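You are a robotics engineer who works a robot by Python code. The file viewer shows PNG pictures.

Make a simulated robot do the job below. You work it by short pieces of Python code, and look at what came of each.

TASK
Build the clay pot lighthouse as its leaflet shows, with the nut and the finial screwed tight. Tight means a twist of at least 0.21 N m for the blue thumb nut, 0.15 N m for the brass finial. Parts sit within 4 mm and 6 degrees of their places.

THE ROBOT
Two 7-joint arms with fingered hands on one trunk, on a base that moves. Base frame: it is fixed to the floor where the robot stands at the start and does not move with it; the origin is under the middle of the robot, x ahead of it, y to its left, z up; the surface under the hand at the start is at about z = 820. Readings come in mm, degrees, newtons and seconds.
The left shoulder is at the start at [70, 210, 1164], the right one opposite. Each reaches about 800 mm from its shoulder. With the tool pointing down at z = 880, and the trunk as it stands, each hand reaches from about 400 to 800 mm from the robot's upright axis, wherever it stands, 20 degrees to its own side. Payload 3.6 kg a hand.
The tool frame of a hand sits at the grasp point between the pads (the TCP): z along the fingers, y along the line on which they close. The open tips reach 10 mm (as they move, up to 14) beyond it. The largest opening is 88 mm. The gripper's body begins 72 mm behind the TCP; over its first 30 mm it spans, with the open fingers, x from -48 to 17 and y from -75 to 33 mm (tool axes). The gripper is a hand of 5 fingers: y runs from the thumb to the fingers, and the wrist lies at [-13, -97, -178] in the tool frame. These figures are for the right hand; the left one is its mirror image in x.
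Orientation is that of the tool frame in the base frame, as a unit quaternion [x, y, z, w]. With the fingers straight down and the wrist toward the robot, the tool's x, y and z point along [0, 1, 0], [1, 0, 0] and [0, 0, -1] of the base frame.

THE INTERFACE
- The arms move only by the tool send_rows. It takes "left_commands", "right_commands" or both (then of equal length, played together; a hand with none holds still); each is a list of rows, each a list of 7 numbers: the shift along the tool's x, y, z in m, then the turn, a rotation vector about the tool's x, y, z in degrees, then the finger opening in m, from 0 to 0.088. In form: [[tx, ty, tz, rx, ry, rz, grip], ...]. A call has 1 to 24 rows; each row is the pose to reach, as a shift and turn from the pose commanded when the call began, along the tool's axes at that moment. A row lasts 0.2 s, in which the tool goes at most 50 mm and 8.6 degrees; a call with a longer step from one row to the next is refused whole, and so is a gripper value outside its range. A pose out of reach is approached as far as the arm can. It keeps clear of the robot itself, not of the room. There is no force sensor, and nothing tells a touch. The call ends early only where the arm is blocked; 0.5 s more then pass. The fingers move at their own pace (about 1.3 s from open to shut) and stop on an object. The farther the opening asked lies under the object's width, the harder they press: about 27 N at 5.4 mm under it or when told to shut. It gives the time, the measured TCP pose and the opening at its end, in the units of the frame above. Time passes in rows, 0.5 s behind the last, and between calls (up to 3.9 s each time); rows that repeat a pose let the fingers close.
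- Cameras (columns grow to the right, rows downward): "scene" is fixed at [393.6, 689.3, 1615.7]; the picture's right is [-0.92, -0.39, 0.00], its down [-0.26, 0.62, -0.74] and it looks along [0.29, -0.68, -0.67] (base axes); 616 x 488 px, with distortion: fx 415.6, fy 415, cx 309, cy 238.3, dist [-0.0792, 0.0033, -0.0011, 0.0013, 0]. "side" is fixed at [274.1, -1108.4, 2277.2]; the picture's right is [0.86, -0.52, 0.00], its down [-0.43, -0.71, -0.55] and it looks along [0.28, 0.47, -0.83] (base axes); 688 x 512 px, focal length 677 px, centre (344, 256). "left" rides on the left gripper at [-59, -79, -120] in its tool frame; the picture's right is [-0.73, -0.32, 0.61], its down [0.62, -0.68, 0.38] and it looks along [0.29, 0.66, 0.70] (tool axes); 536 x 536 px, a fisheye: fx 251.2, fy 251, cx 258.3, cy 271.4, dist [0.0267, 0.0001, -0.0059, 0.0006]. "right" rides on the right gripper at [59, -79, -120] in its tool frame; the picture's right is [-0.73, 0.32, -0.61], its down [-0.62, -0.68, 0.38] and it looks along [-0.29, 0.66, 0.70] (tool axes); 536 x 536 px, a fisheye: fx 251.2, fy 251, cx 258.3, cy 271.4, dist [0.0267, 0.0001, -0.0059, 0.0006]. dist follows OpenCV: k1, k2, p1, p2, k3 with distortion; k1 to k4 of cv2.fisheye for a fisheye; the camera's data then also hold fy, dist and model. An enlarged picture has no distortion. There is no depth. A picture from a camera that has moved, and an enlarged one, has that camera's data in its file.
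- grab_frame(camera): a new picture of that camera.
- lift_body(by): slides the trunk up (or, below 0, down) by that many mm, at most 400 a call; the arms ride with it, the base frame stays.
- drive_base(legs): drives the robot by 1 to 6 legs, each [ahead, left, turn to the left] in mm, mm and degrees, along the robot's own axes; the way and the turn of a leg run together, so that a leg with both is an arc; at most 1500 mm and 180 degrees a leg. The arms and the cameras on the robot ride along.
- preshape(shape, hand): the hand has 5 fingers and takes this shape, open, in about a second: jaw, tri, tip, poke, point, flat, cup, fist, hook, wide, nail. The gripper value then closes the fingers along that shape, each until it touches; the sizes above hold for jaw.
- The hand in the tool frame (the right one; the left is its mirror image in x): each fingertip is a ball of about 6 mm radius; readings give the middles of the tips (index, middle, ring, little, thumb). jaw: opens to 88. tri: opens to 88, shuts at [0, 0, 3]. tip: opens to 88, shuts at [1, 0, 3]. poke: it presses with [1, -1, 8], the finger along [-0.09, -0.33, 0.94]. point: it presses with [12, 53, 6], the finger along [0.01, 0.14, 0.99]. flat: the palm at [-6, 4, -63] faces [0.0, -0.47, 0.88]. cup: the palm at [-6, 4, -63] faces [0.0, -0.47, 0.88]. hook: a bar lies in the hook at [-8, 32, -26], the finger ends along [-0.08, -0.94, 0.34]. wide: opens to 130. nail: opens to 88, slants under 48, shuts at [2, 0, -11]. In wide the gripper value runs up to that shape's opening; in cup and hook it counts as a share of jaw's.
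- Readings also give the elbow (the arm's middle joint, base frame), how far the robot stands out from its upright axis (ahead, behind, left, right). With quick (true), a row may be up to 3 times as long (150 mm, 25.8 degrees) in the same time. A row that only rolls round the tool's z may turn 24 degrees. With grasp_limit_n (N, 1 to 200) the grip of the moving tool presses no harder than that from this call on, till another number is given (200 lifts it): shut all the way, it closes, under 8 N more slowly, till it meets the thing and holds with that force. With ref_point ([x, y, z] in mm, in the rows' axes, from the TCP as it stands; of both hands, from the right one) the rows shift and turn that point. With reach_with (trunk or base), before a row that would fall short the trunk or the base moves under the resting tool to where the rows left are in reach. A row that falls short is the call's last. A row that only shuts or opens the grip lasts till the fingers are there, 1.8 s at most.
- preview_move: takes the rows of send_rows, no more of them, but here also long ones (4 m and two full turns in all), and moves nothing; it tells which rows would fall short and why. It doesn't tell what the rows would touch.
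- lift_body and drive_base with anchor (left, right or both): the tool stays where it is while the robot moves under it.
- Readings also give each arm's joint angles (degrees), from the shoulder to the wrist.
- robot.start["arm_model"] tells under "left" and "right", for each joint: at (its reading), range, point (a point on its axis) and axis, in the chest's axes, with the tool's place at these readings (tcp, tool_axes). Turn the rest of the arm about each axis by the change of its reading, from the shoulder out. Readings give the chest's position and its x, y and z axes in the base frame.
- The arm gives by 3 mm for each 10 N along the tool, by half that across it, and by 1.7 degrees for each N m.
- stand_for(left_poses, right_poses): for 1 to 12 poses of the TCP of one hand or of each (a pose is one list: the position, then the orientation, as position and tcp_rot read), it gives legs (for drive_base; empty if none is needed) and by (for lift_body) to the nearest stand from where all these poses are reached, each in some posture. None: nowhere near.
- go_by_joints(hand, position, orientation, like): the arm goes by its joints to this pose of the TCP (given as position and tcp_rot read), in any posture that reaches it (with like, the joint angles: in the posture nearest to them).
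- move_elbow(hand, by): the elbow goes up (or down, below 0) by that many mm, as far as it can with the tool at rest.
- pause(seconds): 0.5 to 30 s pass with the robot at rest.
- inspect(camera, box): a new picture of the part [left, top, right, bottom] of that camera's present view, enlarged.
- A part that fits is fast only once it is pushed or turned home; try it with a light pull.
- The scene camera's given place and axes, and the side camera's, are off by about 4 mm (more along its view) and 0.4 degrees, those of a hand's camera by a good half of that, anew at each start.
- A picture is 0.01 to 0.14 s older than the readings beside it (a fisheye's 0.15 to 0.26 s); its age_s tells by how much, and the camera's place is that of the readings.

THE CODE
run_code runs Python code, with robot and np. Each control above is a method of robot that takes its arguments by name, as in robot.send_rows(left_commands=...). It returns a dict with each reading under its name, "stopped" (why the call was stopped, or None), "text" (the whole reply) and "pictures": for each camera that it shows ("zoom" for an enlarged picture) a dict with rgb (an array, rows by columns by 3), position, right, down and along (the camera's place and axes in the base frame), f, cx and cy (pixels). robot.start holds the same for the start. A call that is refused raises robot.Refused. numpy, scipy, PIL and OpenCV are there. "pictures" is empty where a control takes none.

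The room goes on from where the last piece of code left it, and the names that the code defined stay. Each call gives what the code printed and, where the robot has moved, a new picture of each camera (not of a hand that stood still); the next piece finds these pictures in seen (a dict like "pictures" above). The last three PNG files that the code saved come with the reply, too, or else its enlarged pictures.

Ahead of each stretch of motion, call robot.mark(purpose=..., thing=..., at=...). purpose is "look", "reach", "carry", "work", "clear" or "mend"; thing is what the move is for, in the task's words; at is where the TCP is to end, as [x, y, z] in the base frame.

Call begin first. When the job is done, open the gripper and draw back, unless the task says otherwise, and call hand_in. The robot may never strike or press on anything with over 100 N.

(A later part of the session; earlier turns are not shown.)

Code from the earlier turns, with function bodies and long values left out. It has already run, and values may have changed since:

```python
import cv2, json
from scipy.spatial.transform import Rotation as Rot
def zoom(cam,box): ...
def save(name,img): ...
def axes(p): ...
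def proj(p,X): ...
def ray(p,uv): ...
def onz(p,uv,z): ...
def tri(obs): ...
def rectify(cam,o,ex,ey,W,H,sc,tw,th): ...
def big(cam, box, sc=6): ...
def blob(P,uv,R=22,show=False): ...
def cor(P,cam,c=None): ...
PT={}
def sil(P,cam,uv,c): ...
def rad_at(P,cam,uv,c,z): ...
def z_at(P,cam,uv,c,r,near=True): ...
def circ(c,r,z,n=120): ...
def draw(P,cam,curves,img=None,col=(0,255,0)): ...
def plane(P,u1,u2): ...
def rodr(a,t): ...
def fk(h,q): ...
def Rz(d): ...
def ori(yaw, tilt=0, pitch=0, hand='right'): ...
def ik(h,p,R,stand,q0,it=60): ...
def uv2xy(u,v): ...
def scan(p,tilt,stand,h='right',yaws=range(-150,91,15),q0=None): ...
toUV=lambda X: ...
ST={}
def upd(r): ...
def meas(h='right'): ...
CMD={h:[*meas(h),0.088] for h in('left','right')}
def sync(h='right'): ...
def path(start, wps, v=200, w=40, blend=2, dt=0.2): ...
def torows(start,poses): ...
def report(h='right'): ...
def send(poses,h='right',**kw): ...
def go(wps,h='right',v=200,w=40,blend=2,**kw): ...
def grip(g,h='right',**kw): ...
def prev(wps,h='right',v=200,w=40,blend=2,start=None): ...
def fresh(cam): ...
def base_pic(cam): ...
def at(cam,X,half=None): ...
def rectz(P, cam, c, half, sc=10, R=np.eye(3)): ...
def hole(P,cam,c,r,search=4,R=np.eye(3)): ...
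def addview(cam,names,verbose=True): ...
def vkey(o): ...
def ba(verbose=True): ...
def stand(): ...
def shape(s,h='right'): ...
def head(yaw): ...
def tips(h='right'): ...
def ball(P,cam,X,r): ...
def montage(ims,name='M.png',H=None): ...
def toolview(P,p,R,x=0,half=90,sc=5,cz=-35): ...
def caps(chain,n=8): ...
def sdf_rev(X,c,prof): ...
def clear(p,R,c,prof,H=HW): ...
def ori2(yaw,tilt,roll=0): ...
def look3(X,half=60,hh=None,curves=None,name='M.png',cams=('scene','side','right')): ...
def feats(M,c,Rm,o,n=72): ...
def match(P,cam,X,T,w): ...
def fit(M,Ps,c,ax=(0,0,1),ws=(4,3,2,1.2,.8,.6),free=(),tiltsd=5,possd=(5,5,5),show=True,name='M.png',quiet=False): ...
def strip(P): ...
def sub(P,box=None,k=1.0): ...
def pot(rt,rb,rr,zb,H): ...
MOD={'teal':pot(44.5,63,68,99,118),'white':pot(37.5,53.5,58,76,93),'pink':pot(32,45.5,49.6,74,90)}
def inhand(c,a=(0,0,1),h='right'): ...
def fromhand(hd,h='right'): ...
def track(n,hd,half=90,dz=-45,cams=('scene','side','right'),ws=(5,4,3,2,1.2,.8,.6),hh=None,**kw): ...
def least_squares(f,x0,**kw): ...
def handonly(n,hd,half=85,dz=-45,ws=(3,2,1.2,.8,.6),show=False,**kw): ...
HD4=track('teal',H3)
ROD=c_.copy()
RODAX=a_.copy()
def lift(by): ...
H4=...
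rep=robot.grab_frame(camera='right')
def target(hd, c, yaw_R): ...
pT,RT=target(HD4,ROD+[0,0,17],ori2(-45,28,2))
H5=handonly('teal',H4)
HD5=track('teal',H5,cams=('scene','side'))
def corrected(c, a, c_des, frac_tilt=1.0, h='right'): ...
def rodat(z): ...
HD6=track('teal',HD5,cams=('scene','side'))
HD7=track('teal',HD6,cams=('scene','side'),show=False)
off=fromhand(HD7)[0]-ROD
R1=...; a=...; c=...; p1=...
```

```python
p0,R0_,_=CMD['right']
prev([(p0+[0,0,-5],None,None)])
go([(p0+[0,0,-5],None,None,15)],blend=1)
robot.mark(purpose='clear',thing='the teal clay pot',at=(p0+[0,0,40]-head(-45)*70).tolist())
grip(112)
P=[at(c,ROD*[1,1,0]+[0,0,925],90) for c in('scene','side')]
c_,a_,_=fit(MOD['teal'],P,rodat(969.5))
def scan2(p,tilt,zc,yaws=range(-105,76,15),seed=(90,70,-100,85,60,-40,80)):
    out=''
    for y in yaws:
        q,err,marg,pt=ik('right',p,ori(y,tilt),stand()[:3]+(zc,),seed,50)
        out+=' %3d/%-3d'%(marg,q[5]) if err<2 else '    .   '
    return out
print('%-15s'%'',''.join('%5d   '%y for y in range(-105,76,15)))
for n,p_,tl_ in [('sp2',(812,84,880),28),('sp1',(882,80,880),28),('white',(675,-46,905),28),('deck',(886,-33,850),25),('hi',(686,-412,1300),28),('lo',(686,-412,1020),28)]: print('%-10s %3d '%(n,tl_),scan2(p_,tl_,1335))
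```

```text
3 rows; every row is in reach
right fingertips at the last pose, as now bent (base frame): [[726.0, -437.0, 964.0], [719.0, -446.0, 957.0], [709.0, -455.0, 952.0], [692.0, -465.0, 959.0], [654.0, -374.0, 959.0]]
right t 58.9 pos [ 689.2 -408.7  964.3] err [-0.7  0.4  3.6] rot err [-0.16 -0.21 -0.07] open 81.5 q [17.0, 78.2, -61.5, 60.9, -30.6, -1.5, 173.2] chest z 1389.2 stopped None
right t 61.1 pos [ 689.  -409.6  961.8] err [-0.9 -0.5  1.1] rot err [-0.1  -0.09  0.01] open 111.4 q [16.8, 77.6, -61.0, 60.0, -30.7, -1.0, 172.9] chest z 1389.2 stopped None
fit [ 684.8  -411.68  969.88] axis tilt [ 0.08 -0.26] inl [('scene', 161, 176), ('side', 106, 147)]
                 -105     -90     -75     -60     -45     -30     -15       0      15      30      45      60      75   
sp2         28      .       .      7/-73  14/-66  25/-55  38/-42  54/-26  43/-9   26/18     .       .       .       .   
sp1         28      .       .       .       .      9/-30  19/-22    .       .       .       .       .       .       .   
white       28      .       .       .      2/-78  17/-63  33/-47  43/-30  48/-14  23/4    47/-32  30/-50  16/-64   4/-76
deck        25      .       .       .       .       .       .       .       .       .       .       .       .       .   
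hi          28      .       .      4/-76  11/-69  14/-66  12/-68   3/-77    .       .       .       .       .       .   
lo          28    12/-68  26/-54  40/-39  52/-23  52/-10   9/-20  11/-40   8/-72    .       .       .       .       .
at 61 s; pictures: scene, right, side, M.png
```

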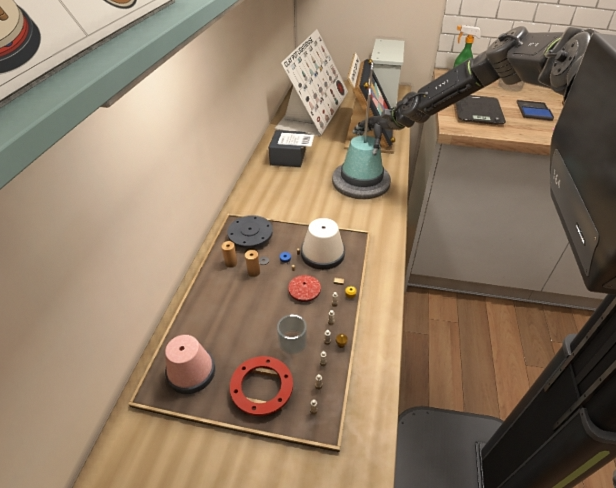

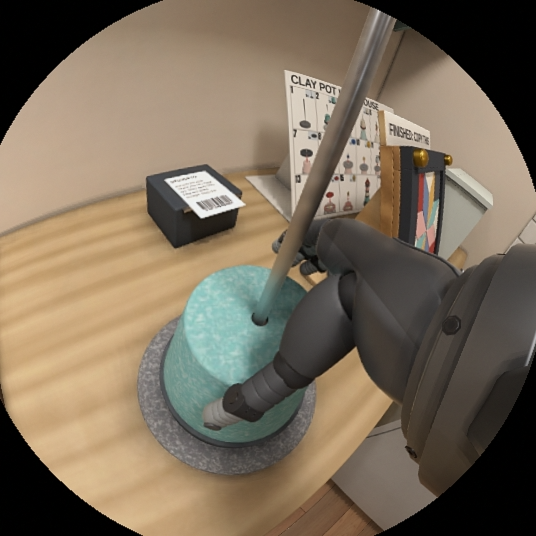

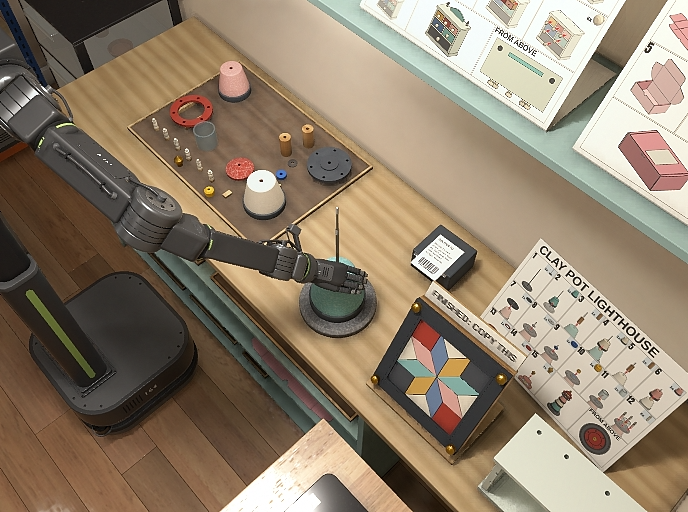

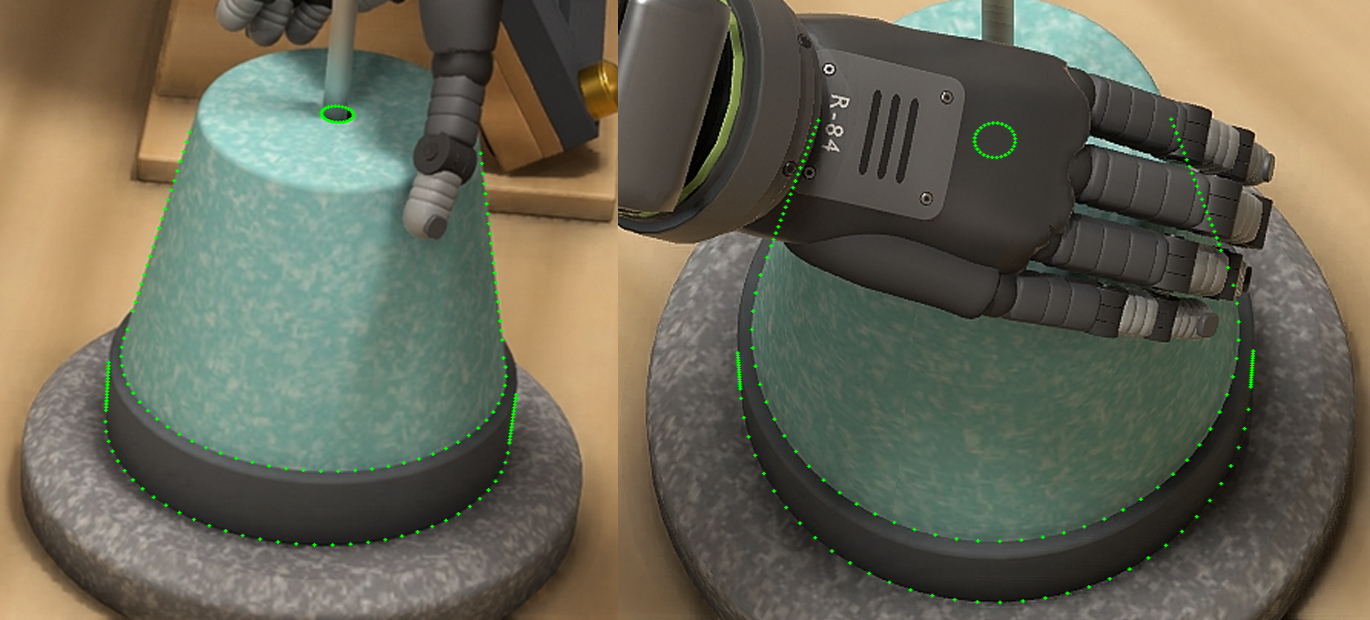

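```python
MOD['sp']=dict(prof=[(4.7,-8),(4.7,0),(15.9,0),(15.9,-63.8),(4.7,-63.8)],edges=[1,2,3],sides=[2])
for n in('sp1','sp2'):
    c_,a_,pr=fit(MOD['sp'],[at(c,PT[n]+[0,0,-30]) for c in('scene','side')],PT[n],ws=(1.5,1,.6),free=[((2,3),0),((3,4),1)],tiltsd=.01,show=False)
MOD['sp']['prof']=pr
YAW=-20; Rg=ori(YAW,28); pg=PT['sp2']+[0,0,-14]+head(YAW)*1.5
robot.mark(purpose='reach',thing='a wooden spacer',at=pg.tolist())
Rc=CMD['right'][1]
wps=[((657,-441,1010),Rc,None,120),((595,-420,1040),Rc),((590,-300,1050),Rc),(pg+[-10,-25,115],Rg)]
prev(wps); go(wps,v=230)
shape('tri'); lift(-55)
```

```text
fit [882.27  79.21 893.99] axis tilt [-0.  0.] inl [('scene', 168, 176), ('side', 172, 176)]
[[4.7, -8.0], [4.7, 0.0], [15.99, 0.0], [15.99, -63.95], [4.7, -63.95]]
fit [812.1   84.1  893.85] axis tilt [-0. -0.] inl [('scene', 168, 175), ('side', 169, 175)]
[[4.7, -8.0], [4.7, 0.0], [15.94, 0.0], [15.94, -64.1], [4.7, -64.1]]
21 rows; every row is in reach
right fingertips at the last pose, as now bent (base frame): [[862.0, 42.0, 1002.0], [857.0, 29.0, 995.0], [853.0, 17.0, 991.0], [843.0, 0.0, 1001.0], [743.0, 79.0, 1001.0]]
right t 67.7 pos [803.6  59.2 994.7] err [ 1.  -1.1 -0.2] rot err [-0.26 -0.09 -0.34] open 111.4 q [25.5, 23.3, -21.9, 78.8, 15.0, -52.7, 61.8] chest z 1389.1 stopped None
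tri 80.8 [[7.3, 49.5, 2.0], [-6.9, 51.4, 3.7], [-20.4, -6.1, -43.5], [-30.7, -7.0, -46.4], [1.1, -49.9, 1.5]]
right t 69.9 pos [804.1  61.  940.5] err [1.5 0.7 0.6] rot err [-0.26 -0.09 -0.34] open 82.7 q [25.7, 23.5, -22.2, 78.9, 15.1, -52.8, 62.1] chest z 1333.4 stopped None
at 70 s; pictures: scene, right, left, side, 250_zoom.png, 251_zoom.png, 252_zoom.png
```

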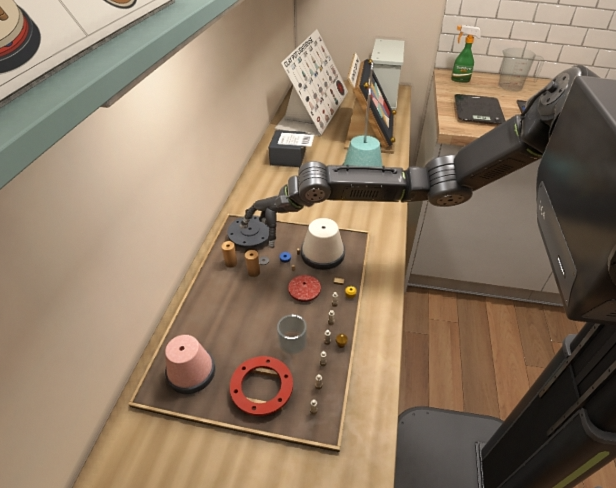

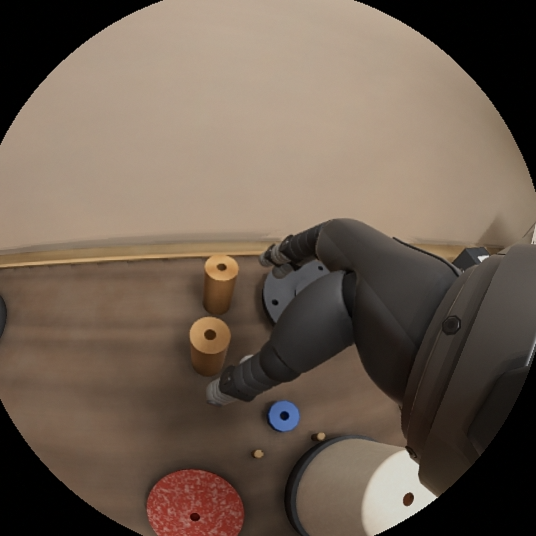

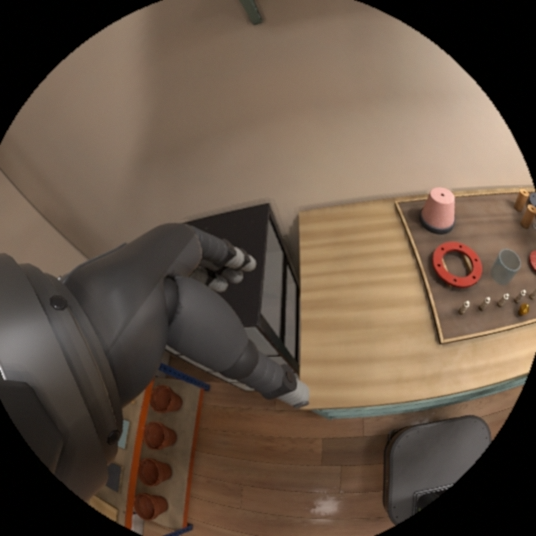

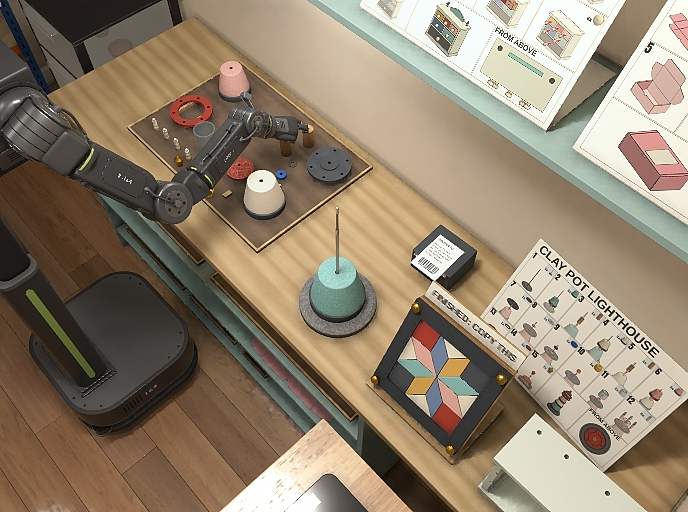

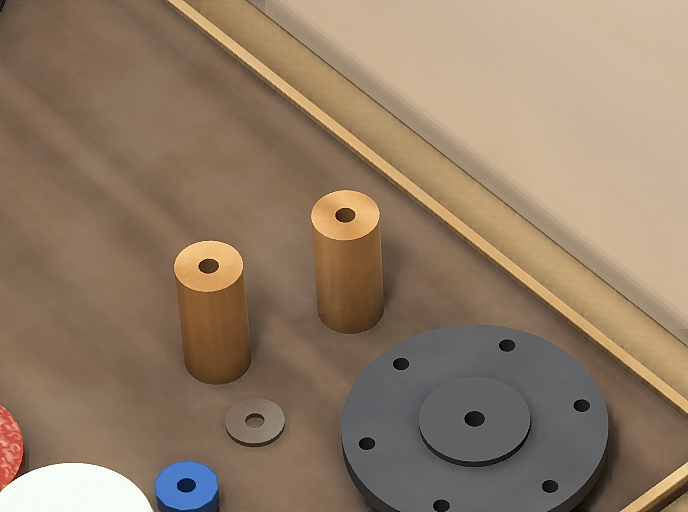

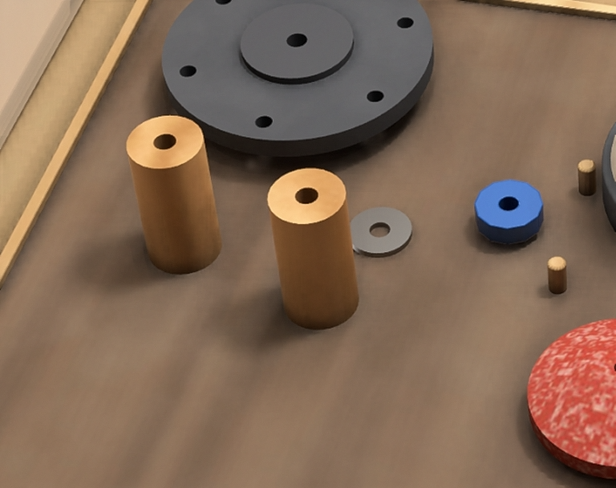

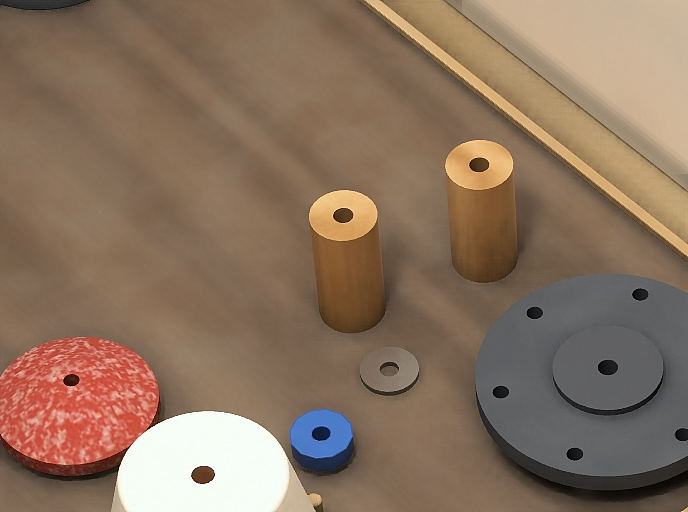

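```python
VS=[.8,.8,.8,.12,.12,.12]
addview('right',['sp1','sp2','nut','roof','white','d3'])
ba()
print(ST['right_elbow'])
def fitrod(dzs=(-50,),show=False):
    global ROD,RODAX
    Ps=[at(c,ROD+[0,0,dz]) for c in('scene','side') for dz in dzs]
    c_,a_,_=fit(MOD['rod'],Ps,ROD,ws=(2,1.2,.8,.6),possd=(2,2,.5),tiltsd=.05,show=show); ROD=c_.copy()
ROD=PT['tip'].copy(); fitrod((-50,-170))
```

```text
right sp1 [-0.4  0.9] 4.76 0.01 True
right sp2 [-0.3  0.9] 4.76 0.01 True
right nut [-0.3  1. ] 4.37 0.01 True
right roof [-0.3  0.9] 3.77 0.01 True
right white [-0.1  0.9] 5.15 0.02 True
right d3 [-0.5  1.3] 3.85 0.01 True
scene [-2.2  -1.96  4.82 -0.54 -0.26  0.1 ] sd [1.79 1.48 1.59 0.08 0.08 0.07] rms 0.16
side [ 1.34  3.44 -9.84 -0.15  0.23 -0.03] sd [2.47 2.18 3.14 0.06 0.07 0.08] rms 0.12
left [-0.63 -1.26 -2.33  0.02  0.04  0.31] sd [1.12 1.17 1.63 0.11 0.11 0.11] rms 0.23
right [-1.45 -0.12  0.15  0.09  0.23 -0.05] sd [0.97 0.92 1.69 0.09 0.09 0.09] rms 0.06
  view left [ 276.  574. 1243.] [-0.02 -0.1  -0.14  0.04  0.03  0.02]
  view left [ 434.  185. 1282.] [-0.07 -0.06 -0.02 -0.03 -0.02  0.04]
  view right [ 445. -158. 1282.] [ 0.02 -0.75  0.8  -0.04  0.08  0.06]
  view right [ 601.   92. 1371.] [-0.32  0.23 -0.72  0.03 -0.06 -0.05]
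  view right [ 698.  125. 1109.] [-0.09  0.5   0.    0.01 -0.03 -0.  ]
  view right [ 728.   85. 1074.] [ 0.19 -0.03 -0.06  0.02  0.07 -0.02]
  big left p3 0.76
teal [802.7 209.2 949.8] sd [1.6 1.  1.5]
deck [886.4 -31.6 857.7] sd [1.7 1.2 1.6]
tip [ 686.9 -410.8 1211.3] sd [1.6 1.5 1.4]
p6 [531.4 360.1 871.5] sd [1.5 1.1 1.6]
[413.7, -118.5, 1088.3]
fit [ 686.76 -410.86 1211.26] axis tilt [-0.06 -0.06] inl [('scene', 120, 178), ('scene', 133, 174), ('side', 206, 216), ('side', 201, 232)]
at 70 s; pictures: 266_zoom.png, 267_zoom.png, 268_zoom.png
```

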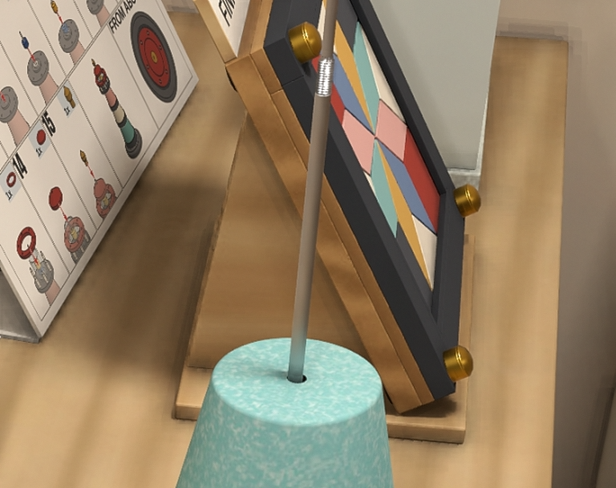

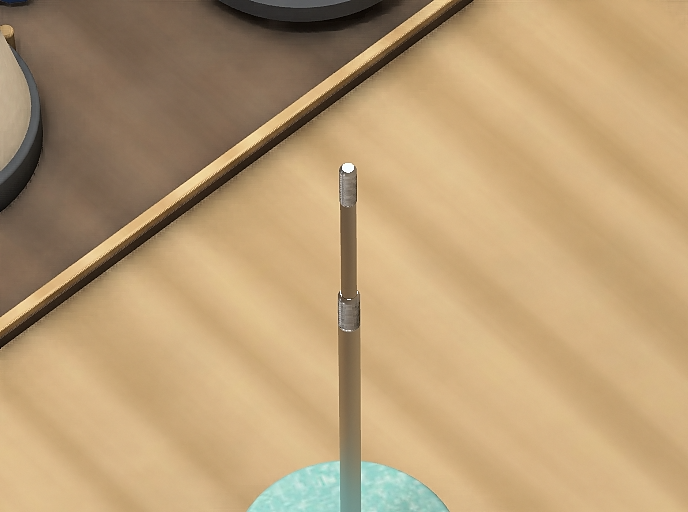

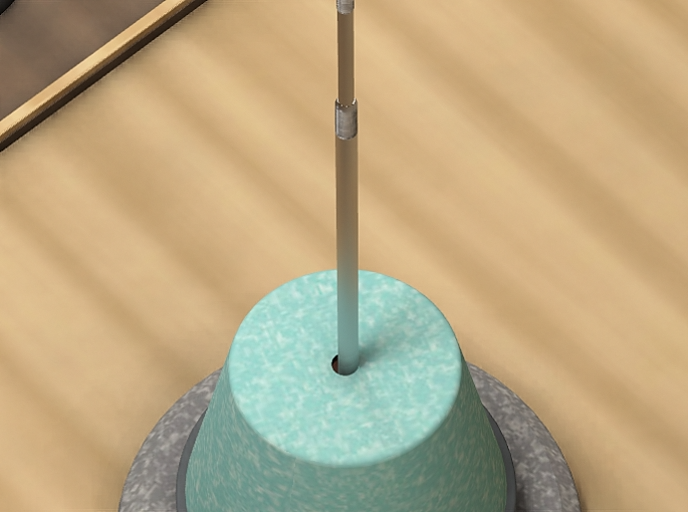

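```python
CMD['right'][0]=CMD['right'][0]+[0.2,0.4,0.8]
CMD['right'][1]=Rot.from_rotvec([-.12,-.08,-.05],degrees=True).as_matrix()@CMD['right'][1]
YAW=-20; Rg=ori(YAW,28); pg=PT['sp2']+[0,0,-15]-head(YAW)*1.4
robot.mark(purpose='reach',thing='a wooden spacer',at=pg.tolist())
go([(pg+[0,0,25],Rg,56,110),(pg,Rg,56,60)])
grip(0,grasp_limit_n=14); print(ST['right_fingertips'])
HD=track('sp',inhand(PT['sp2']),half=45,dz=-30,show=False)
robot.mark(purpose='carry',thing='a wooden spacer',at=[687,-411,1018])
go([(pg+[0,0,60],Rg,None,80)])
HD=track('sp',HD,half=45,dz=-30)
```

```text
right t 72.1 pos [812.4  82.5 876.8] err [ 0.4 -1.1 -1.9] rot err [0.13 0.22 0.16] open 55.0 q [28.5, 17.0, -24.2, 61.9, 12.0, -40.4, 61.0] chest z 1333.5 stopped None
right t 74.1 pos [812.5  82.3 876.9] err [ 0.5 -1.3 -1.8] rot err [0.13 0.22 0.16] open 24.3 q [28.5, 17.0, -24.2, 61.9, 12.1, -40.4, 60.9] chest z 1333.5 stopped None
[[7.7, 16.6, 2.2], [-6.8, 17.6, 2.6], [-20.7, -6.1, -51.2], [-29.6, -7.1, -54.5], [0.9, -20.4, 2.1]]
fit [813.63  84.18 892.96] axis tilt [-0.17 -1.89] inl [('scene', 158, 175), ('side', 34, 126), ('right', 115, 162)]
  moved in hand [ 1.16 -0.72 -0.73] deg [-0.17 -1.89] tool [  9.5   0.4 -13.2]
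right t 75.7 pos [811.4  83.5 938.2] err [-0.6 -0.1 -0.5] rot err [0.13 0.22 0.16] open 24.5 q [28.2, 19.8, -22.5, 74.8, 13.5, -52.2, 61.3] chest z 1333.5 stopped None
fit [811.79  84.51 955.19] axis tilt [-0.43 -2.53] inl [('scene', 96, 175), ('side', 65, 135), ('right', 132, 165)]
  moved in hand [-0.73 -0.87  0.93] deg [-0.26 -0.64] tool [  8.9  -0.  -14.5]
at 76 s; pictures: scene, right, side, M.png
```

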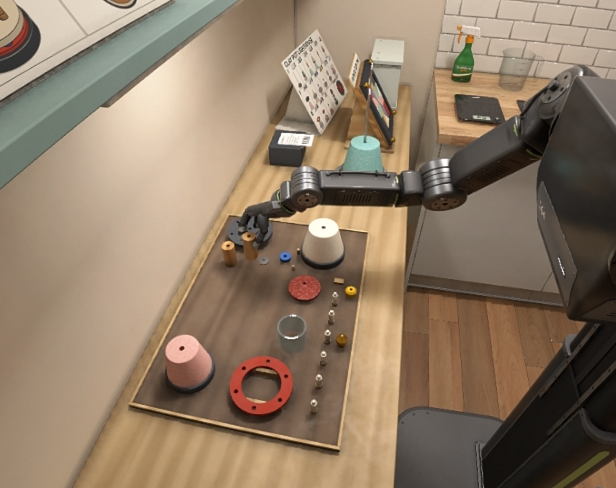

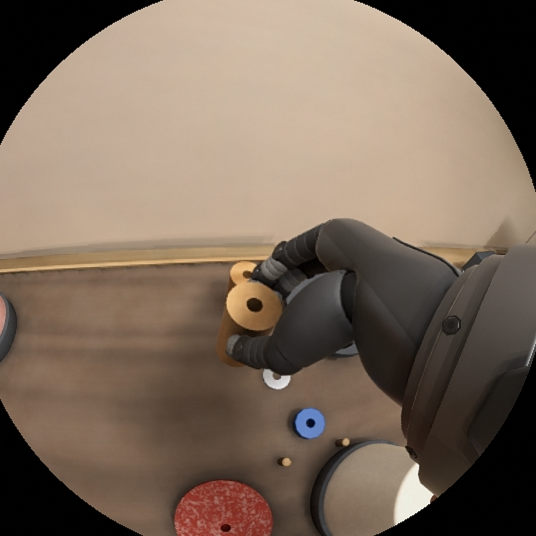

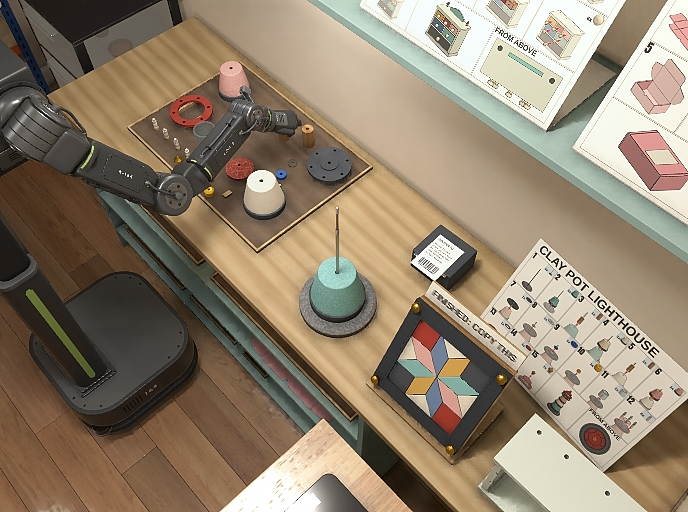

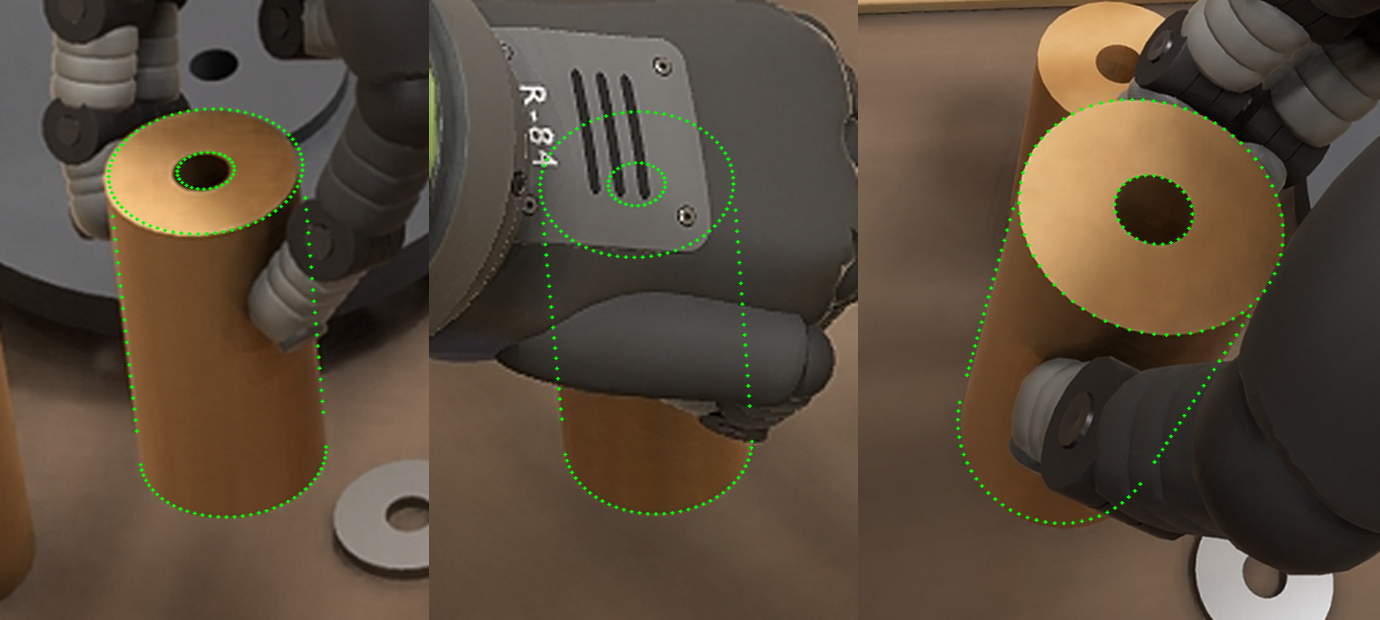

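```python
pT,RT=target(HD,ROD+[0,0,64+7],ori(-50,28)); print(pT)
wps=[((790,30,1060),ori(-25,28)),((715,-260,pT[2]+15),RT),(pT+[0,0,15],RT),(pT,RT,None,60)]
prev(wps); go(wps,v=260,blend=3); print(ST['right_elbow'])
def fixedfit(n,hd,half=50,dz=-30,**kw): return track(n,hd,half=half,dz=dz,cams=('scene','side'),**kw)
HD=fixedfit('sp',HD); c,a=fromhand(HD); print('bottom',c-64*a-ROD)
```

```text
[ 685.42538074 -412.11713725 1265.32787098]
20 rows; every row is in reach
right fingertips at the last pose, as now bent (base frame): [[703.0, -419.0, 1266.0], [692.0, -429.0, 1259.0], [650.0, -436.0, 1306.0], [641.0, -442.0, 1305.0], [674.0, -395.0, 1264.0]]
Traceback (most recent call last):
  File "code50", line 4, in <module>
    prev(wps); go(wps,v=260,blend=3); print(ST['right_elbow'])
               ~~^^^^^^^^^^^^^^^^^^^
  File "code15", line 48, in go
    def go(wps,h='right',v=200,w=40,blend=2,**kw): return send(path(CMD[h],wps,v,w,blend),h,**kw)
                                                          ~~~~^^^^^^^^^^^^^^^^^^^^^^^^^^^^^^^^^^^
  File "code15", line 43, in send
    ch=poses[i:i+24]; r=upd(robot.send_rows(**{h+'_commands':torows(CMD[h],ch)},**kw))
                            ~~~~~~~~~~~~~~~^^^^^^^^^^^^^^^^^^^^^^^^^^^^^^^^^^^^^^^^^^
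Refused: row 4 steps farther than a row can; nothing moved
at 76 s; pictures: scene, side
```

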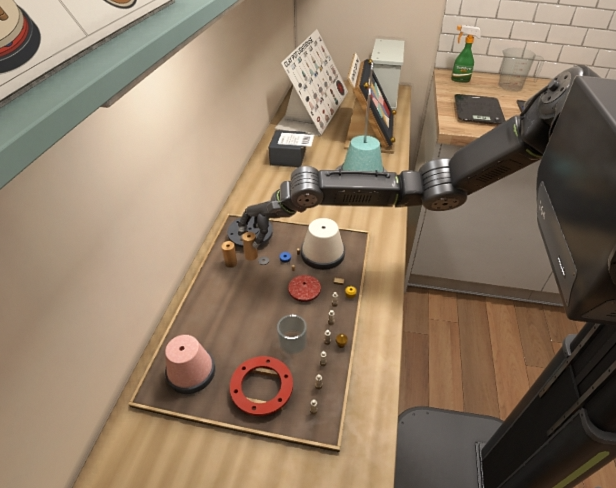

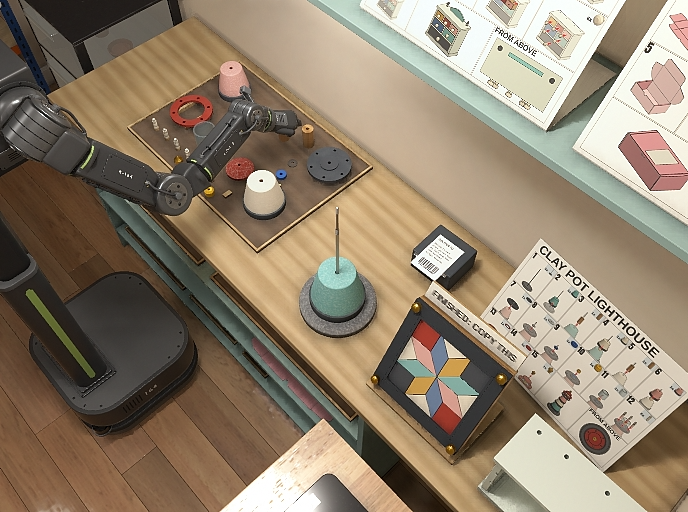

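```python
go(wps,v=235,blend=3); print(ST['right_elbow'])
def fixedfit(n,hd,half=50,dz=-30,**kw): return track(n,hd,half=half,dz=dz,cams=('scene','side'),**kw)
HD=fixedfit('sp',HD); c,a=fromhand(HD); print('bottom',c-64*a-ROD)
```

```text
right t 80.6 pos [ 685.8 -412.2 1265.1] err [ 0.4 -0.1 -0.2] rot err [-0.07 -0.14 -0.01] open 24.0 q [43.1, 110.0, -45.4, 86.3, 90.0, -48.2, 59.1] chest z 1335.0 stopped None
[264.4, -341.3, 1410.0]
fit [ 686.07 -412.36 1281.82] axis tilt [-2.53 -2.21] inl [('scene', 161, 176), ('side', 56, 89)]
  moved in hand [-1.03 -1.44 -0.21] deg [-2.39 -2.27] tool [  7.3   0.4 -15. ]
bottom [2.1336904  0.96298511 6.6703527 ]
at 81 s; pictures: scene, right, side, M.png
```

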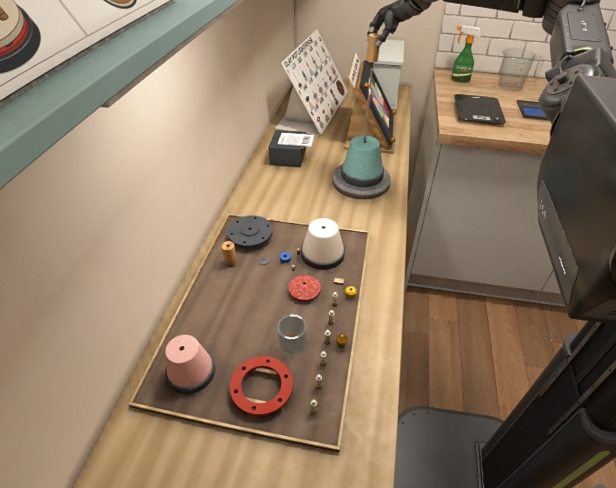

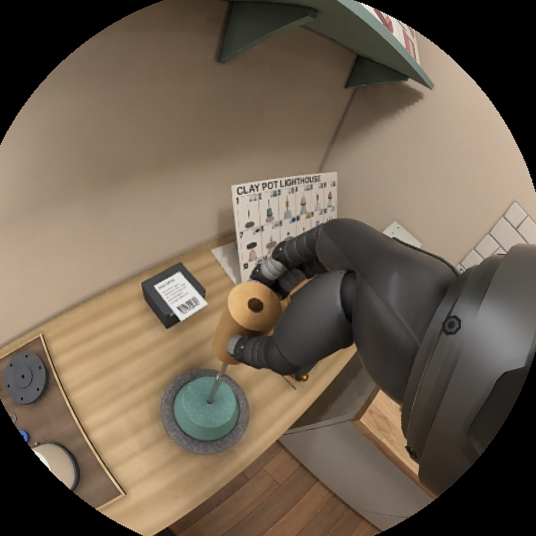

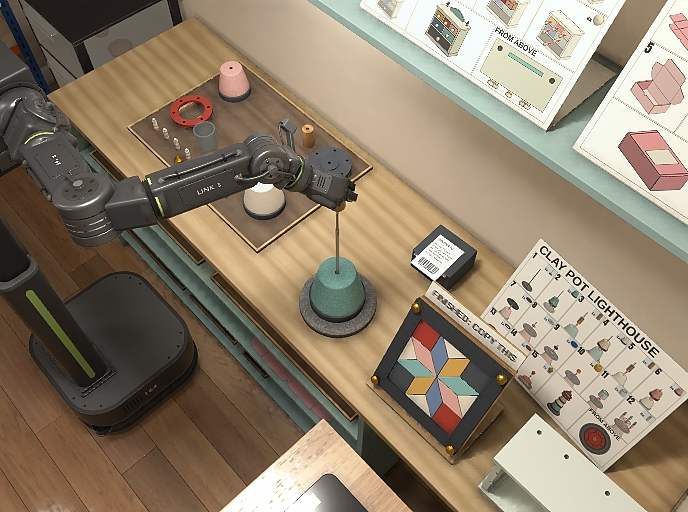

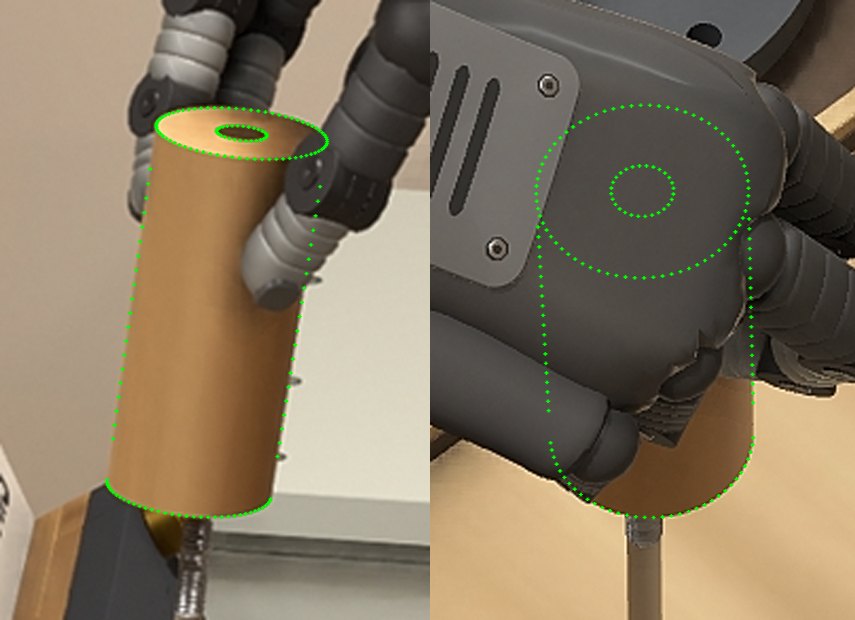

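```python
def fit2(M,Ps,c,ax=(0,0,1),anchors=(),ws=(3,2,1.2,.8,.6),tiltsd=5,possd=(5,5,5),show=True,name='M.png',quiet=False,mask=True):
    c0=np.array(c,float); ax=np.array(ax,float); ax/=np.linalg.norm(ax); x=np.zeros(8); x[3:5]=np.degrees([-ax[1],ax[0]]); x00=x.copy()
    def pose(x): return c0+x[:3],Rot.from_rotvec([x[3],x[4],0],degrees=True).as_matrix()
    def shifted(P,x): return dict(P,position=np.array(P['position'])+x[5:8]) if P['cam']=='right' else P
    for P in Ps:
        if 'g' not in P: P['g']=cv2.GaussianBlur(np.sqrt(P['rgb'].astype(np.float32)+4),(0,0),0.8)
    for w in ws:
        c_,Rm=pose(x); data=[]
        for P in Ps:
            cam=P['cam']; P2=shifted(P,x); o=cor(P2,cam)['position']; Q0=cor(strip(P),cam)
            obj=[(M,c_,Rm,True)]+[(Ma,ca,np.eye(3),False) for Ma,ca in anchors if cam=='right']
            for Mo,co,Ro,mv in obj:
                L,T,tag=feats(Mo,co,Ro,o)
                if len(L)==0: continue
                m,nn,ppm,ok=match(P2,cam,co+L@Ro.T,T@Ro.T,w)
                data.append((Q0,cam,mv,(L if mv else co+L)[ok],m[ok],nn[ok],ppm[ok]))
        def res(x,split=False):
            c_,Rm=pose(x); r=[]
            for Q,cam,mv,L,m,nn,ppm in data:
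                if len(m)==0: r.append(np.zeros(0)); continue
                X=(c_+L@Rm.T) if mv else L
                r.append(((proj(Q,X-(x[5:8] if cam=='right' else 0))-m)*nn).sum(1)/ppm)
            if split: return r
            return np.concatenate(r+[x[:3]/np.array(possd)*.4,(x-x00)[3:5]/tiltsd*.4,x[5:]/1.5*.4])
        x=least_squares(res,x,loss='cauchy',f_scale=max(w/6,.12)).x
    c_,Rm=pose(x); rr=res(x,True)
    if not quiet: print('fit',c_.round(2),'tilt',np.degrees(Rm[:2,2]).round(2),'camshift',x[5:].round(1),'inl',[(d[1][:2]+('' if d[2] else '*'),int((np.abs(r)<.25).sum()),len(r)) for d,r in zip(data,rr)])
    if show:
        ims=[]
        for P in Ps:
            P2=shifted(P,x); Q=cor(P2,P['cam']); L,T,tag=feats(M,c_,Rm,Q['position']); X=c_+L@Rm.T; q=proj(Q,X); lo=q.min(0); hi=q.max(0); mg=(hi-lo).max()*.3+10
            S=sub(P2,[lo[0]-mg,lo[1]-mg,hi[0]+mg,hi[1]+mg]); S=sub(S,None,620/S['rgb'].shape[0]); im=np.clip(255*(S['rgb']/255.)**.75,0,255).astype(np.uint8)
            for XX,col in [(X,(0,255,0))]+[(ca+feats(Ma,ca,np.eye(3),Q['position'])[0],(0,120,255)) for Ma,ca in anchors]:
                for u in proj(cor(S,P['cam']),XX):
                    if np.abs(u).max()<5000: cv2.circle(im,(int(u[0]*8),int(u[1]*8)),9,col,-1,cv2.LINE_AA,3)
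            ims.append(im)
        montage(ims,name)
    return c_,Rm[:,2],x[5:8]
def see(n,hd,half=50,dz=-30,hh=None,anchors='rod',cams=('scene','side','right'),**kw):
    c,a=fromhand(hd); Ps=[at(cam,c+a*dz,half if (cam!='right' or hh is None) else hh) for cam in cams]; Ps=[P for P in Ps if P is not None]
    c2,a2,sh=fit2(MOD[n],Ps,c,a,anchors=[(MOD['rod'],ROD)] if anchors=='rod' else anchors,**kw)
    global LAST; LAST=(c2,a2,Ps)
    print('  off rod',(c2-ROD).round(2),'in tool',inhand(c2-sh,a2)[0].round(1),'axis in tool',np.degrees(np.arctan2(inhand(c2,a2)[1][0],-inhand(c2,a2)[1][2])).round(1))
    return inhand(c2,a2)
HD=see('sp',HD,hh=65,dz=-45); c,a=fromhand(HD); print('bottom',c-64*a-ROD)
```

```text
fit [ 686.1  -413.78 1281.43] tilt [-2.86 -2.29] camshift [-0.8 -3.1 -1. ] inl [('sc', 139, 176), ('si', 20, 81), ('ri', 123, 167), ('ri*', 163, 276)]
  off rod [-0.67 -2.92 70.18] in tool [  9.1  -0.3 -14.9] axis in tool 21.9
bottom [ 2.52694397 -0.36217435  6.31006354]
at 81 s; pictures: M.png
```

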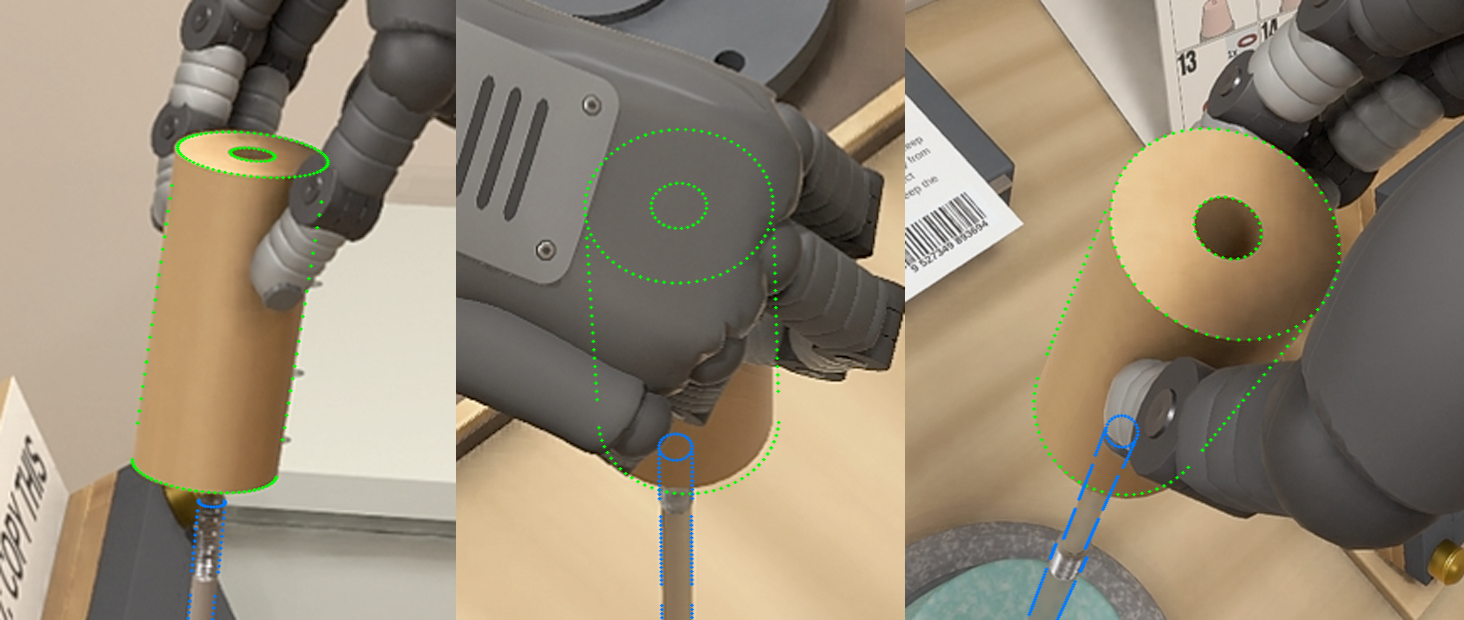

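```python
a=np.array([np.radians(-2.7),np.radians(-2.25),1]); a/=np.linalg.norm(a); cb=ROD+[2.3,0.7,6.5]
p1,R1=corrected(cb,a,ROD+[0,0,4])
go([(p1,R1,None,15),(p1+[0,0,-12],R1,None,30),(p1+[0,0,-66],R1,None,80)],w=8,blend=1)
HD=see('sp',HD,hh=65,dz=-35,cams=('scene','side','right'),ws=(2,1.2,.8,.6)); c,a=fromhand(HD); print('bottom',c-64*a-ROD)
```

```text
right t 82.8 pos [ 685.1 -409.6 1197.5] err [-0.3  1.3  0.5] rot err [ 0.12 -0.21 -0.12] open 24.0 q [40.0, 108.3, -52.8, 88.6, 83.5, -40.5, 65.2] chest z 1335.0 stopped None
fit [ 687.54 -409.8  1213.8 ] tilt [ 0.04 -0.6 ] camshift [ 0.1 -1.2  1.2] inl [('sc', 138, 175), ('si', 53, 81), ('ri', 144, 164), ('ri*', 149, 279)]
  off rod [0.78 1.06 2.55] in tool [  8.    0.8 -13.1] axis in tool 21.9
bottom [  0.73844391   1.73089531 -61.45049913]
at 83 s; pictures: scene, right, side, M.png
```

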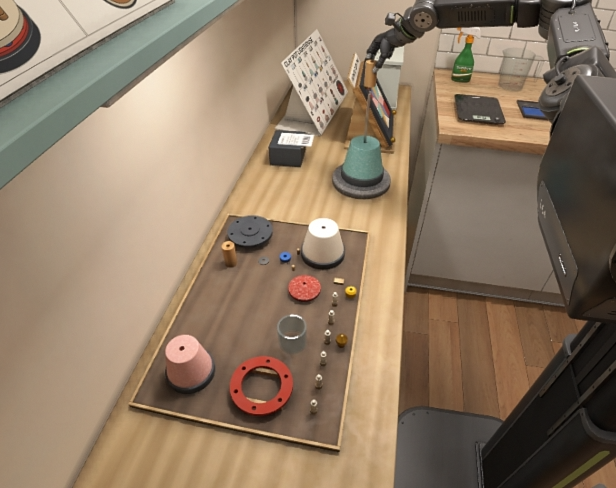

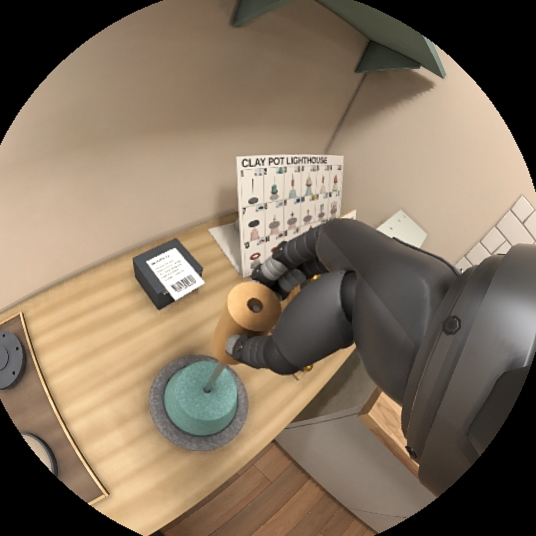

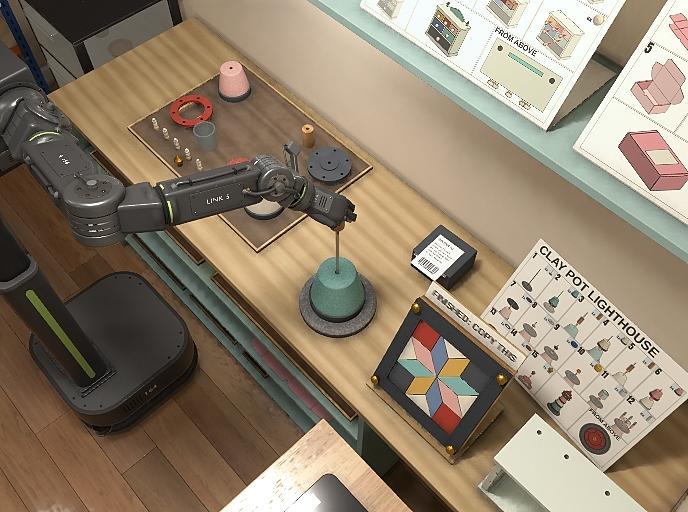

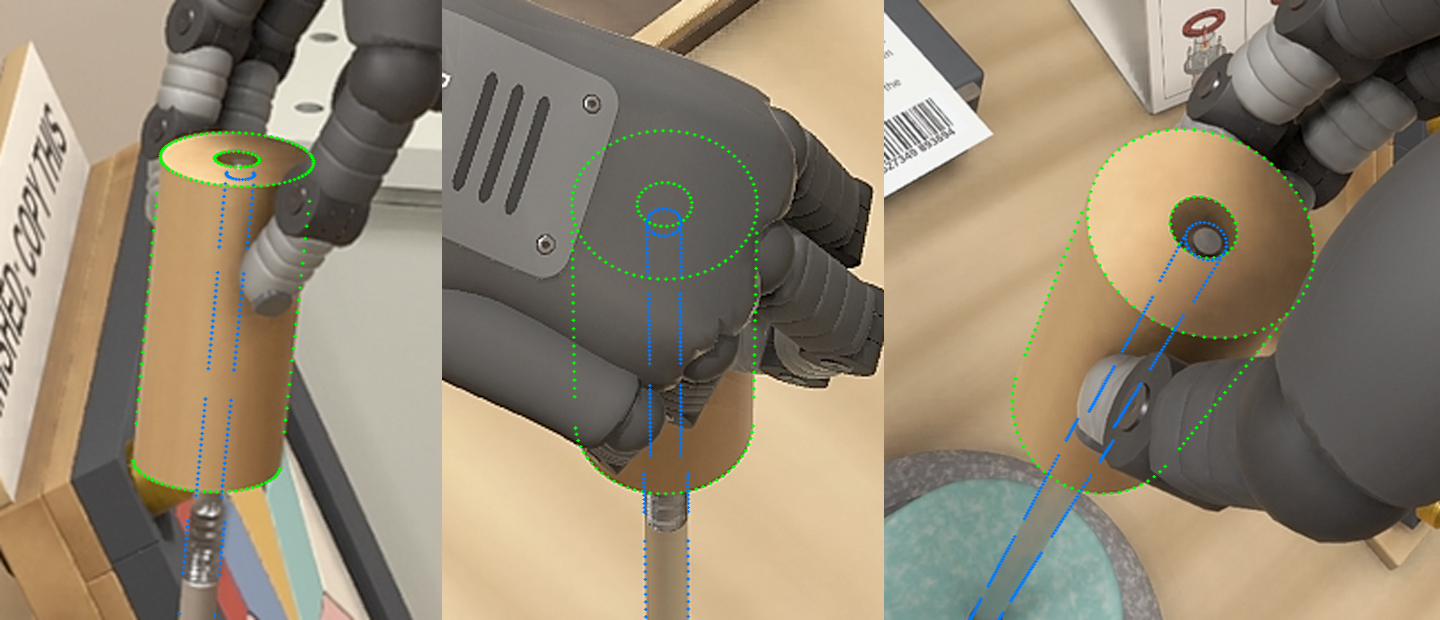

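```python
c,a=fromhand(HD); cb=c-64*a
p1,R1=corrected(cb,a,rodat(1146))
go([(p1,R1,None,15),(p1+[0,0,-14],R1,None,25),(p1+[0,0,-60],R1,None,80)],w=8,blend=1)
HD=see('sp',HD,hh=65,dz=-35,ws=(2,1.2,.8,.6),show=False); c,a=fromhand(HD); cb=c-64*a; print('bottom',cb-ROD)
if cb[2]<1092:
    p1,R1=corrected(c,a,rodat(969.3+64+3),0)
    go([(p1,R1,None,100)],blend=2)
    HD=see('sp',HD,hh=65,dz=-35,ws=(2,1.2,.8,.6)); c,a=fromhand(HD); cb=c-64*a; print('bottom',cb)
```

```text
right t 85.0 pos [ 684.5 -412.2 1134.1] err [-0.1 -0.   0.9] rot err [ 0.1  0.1 -0. ] open 23.2 q [37.3, 105.4, -59.6, 88.4, 76.3, -31.9, 72.5] chest z 1335.0 stopped None
fit [ 687.01 -409.77 1152.93] tilt [-0.09  0.47] camshift [ 1.6 -2.4 -0.5] inl [('sc', 126, 175), ('si', 39, 82), ('ri', 143, 161), ('ri*', 151, 265)]
  off rod [  0.25   1.08 -58.33] in tool [ 10.7  -2.9 -16.5] axis in tool 21.9
bottom [   0.35166057    0.55875885 -122.32369401]
right t 87.0 pos [ 685.  -413.  1017.9] err [0.6 0.3 1.3] rot err [ 0.1  0.1 -0. ] open 23.2 q [32.9, 94.7, -69.3, 80.7, 57.7, -19.5, 90.1] chest z 1335.0 stopped None
fit [ 686.41 -410.48 1035.48] tilt [-0.87 -0.28] camshift [ 1.5 -0.8 -0.3] inl [('sc', 150, 175), ('si', 35, 68), ('ri', 141, 162), ('ri*', 70, 124)]
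  off rod [  -0.35    0.38 -175.77] in tool [  8.5  -2.4 -15.9] axis in tool 20.8
bottom [ 687.38814304 -410.1688252   971.490687  ]
at 87 s; pictures: scene, right, side, M.png
```

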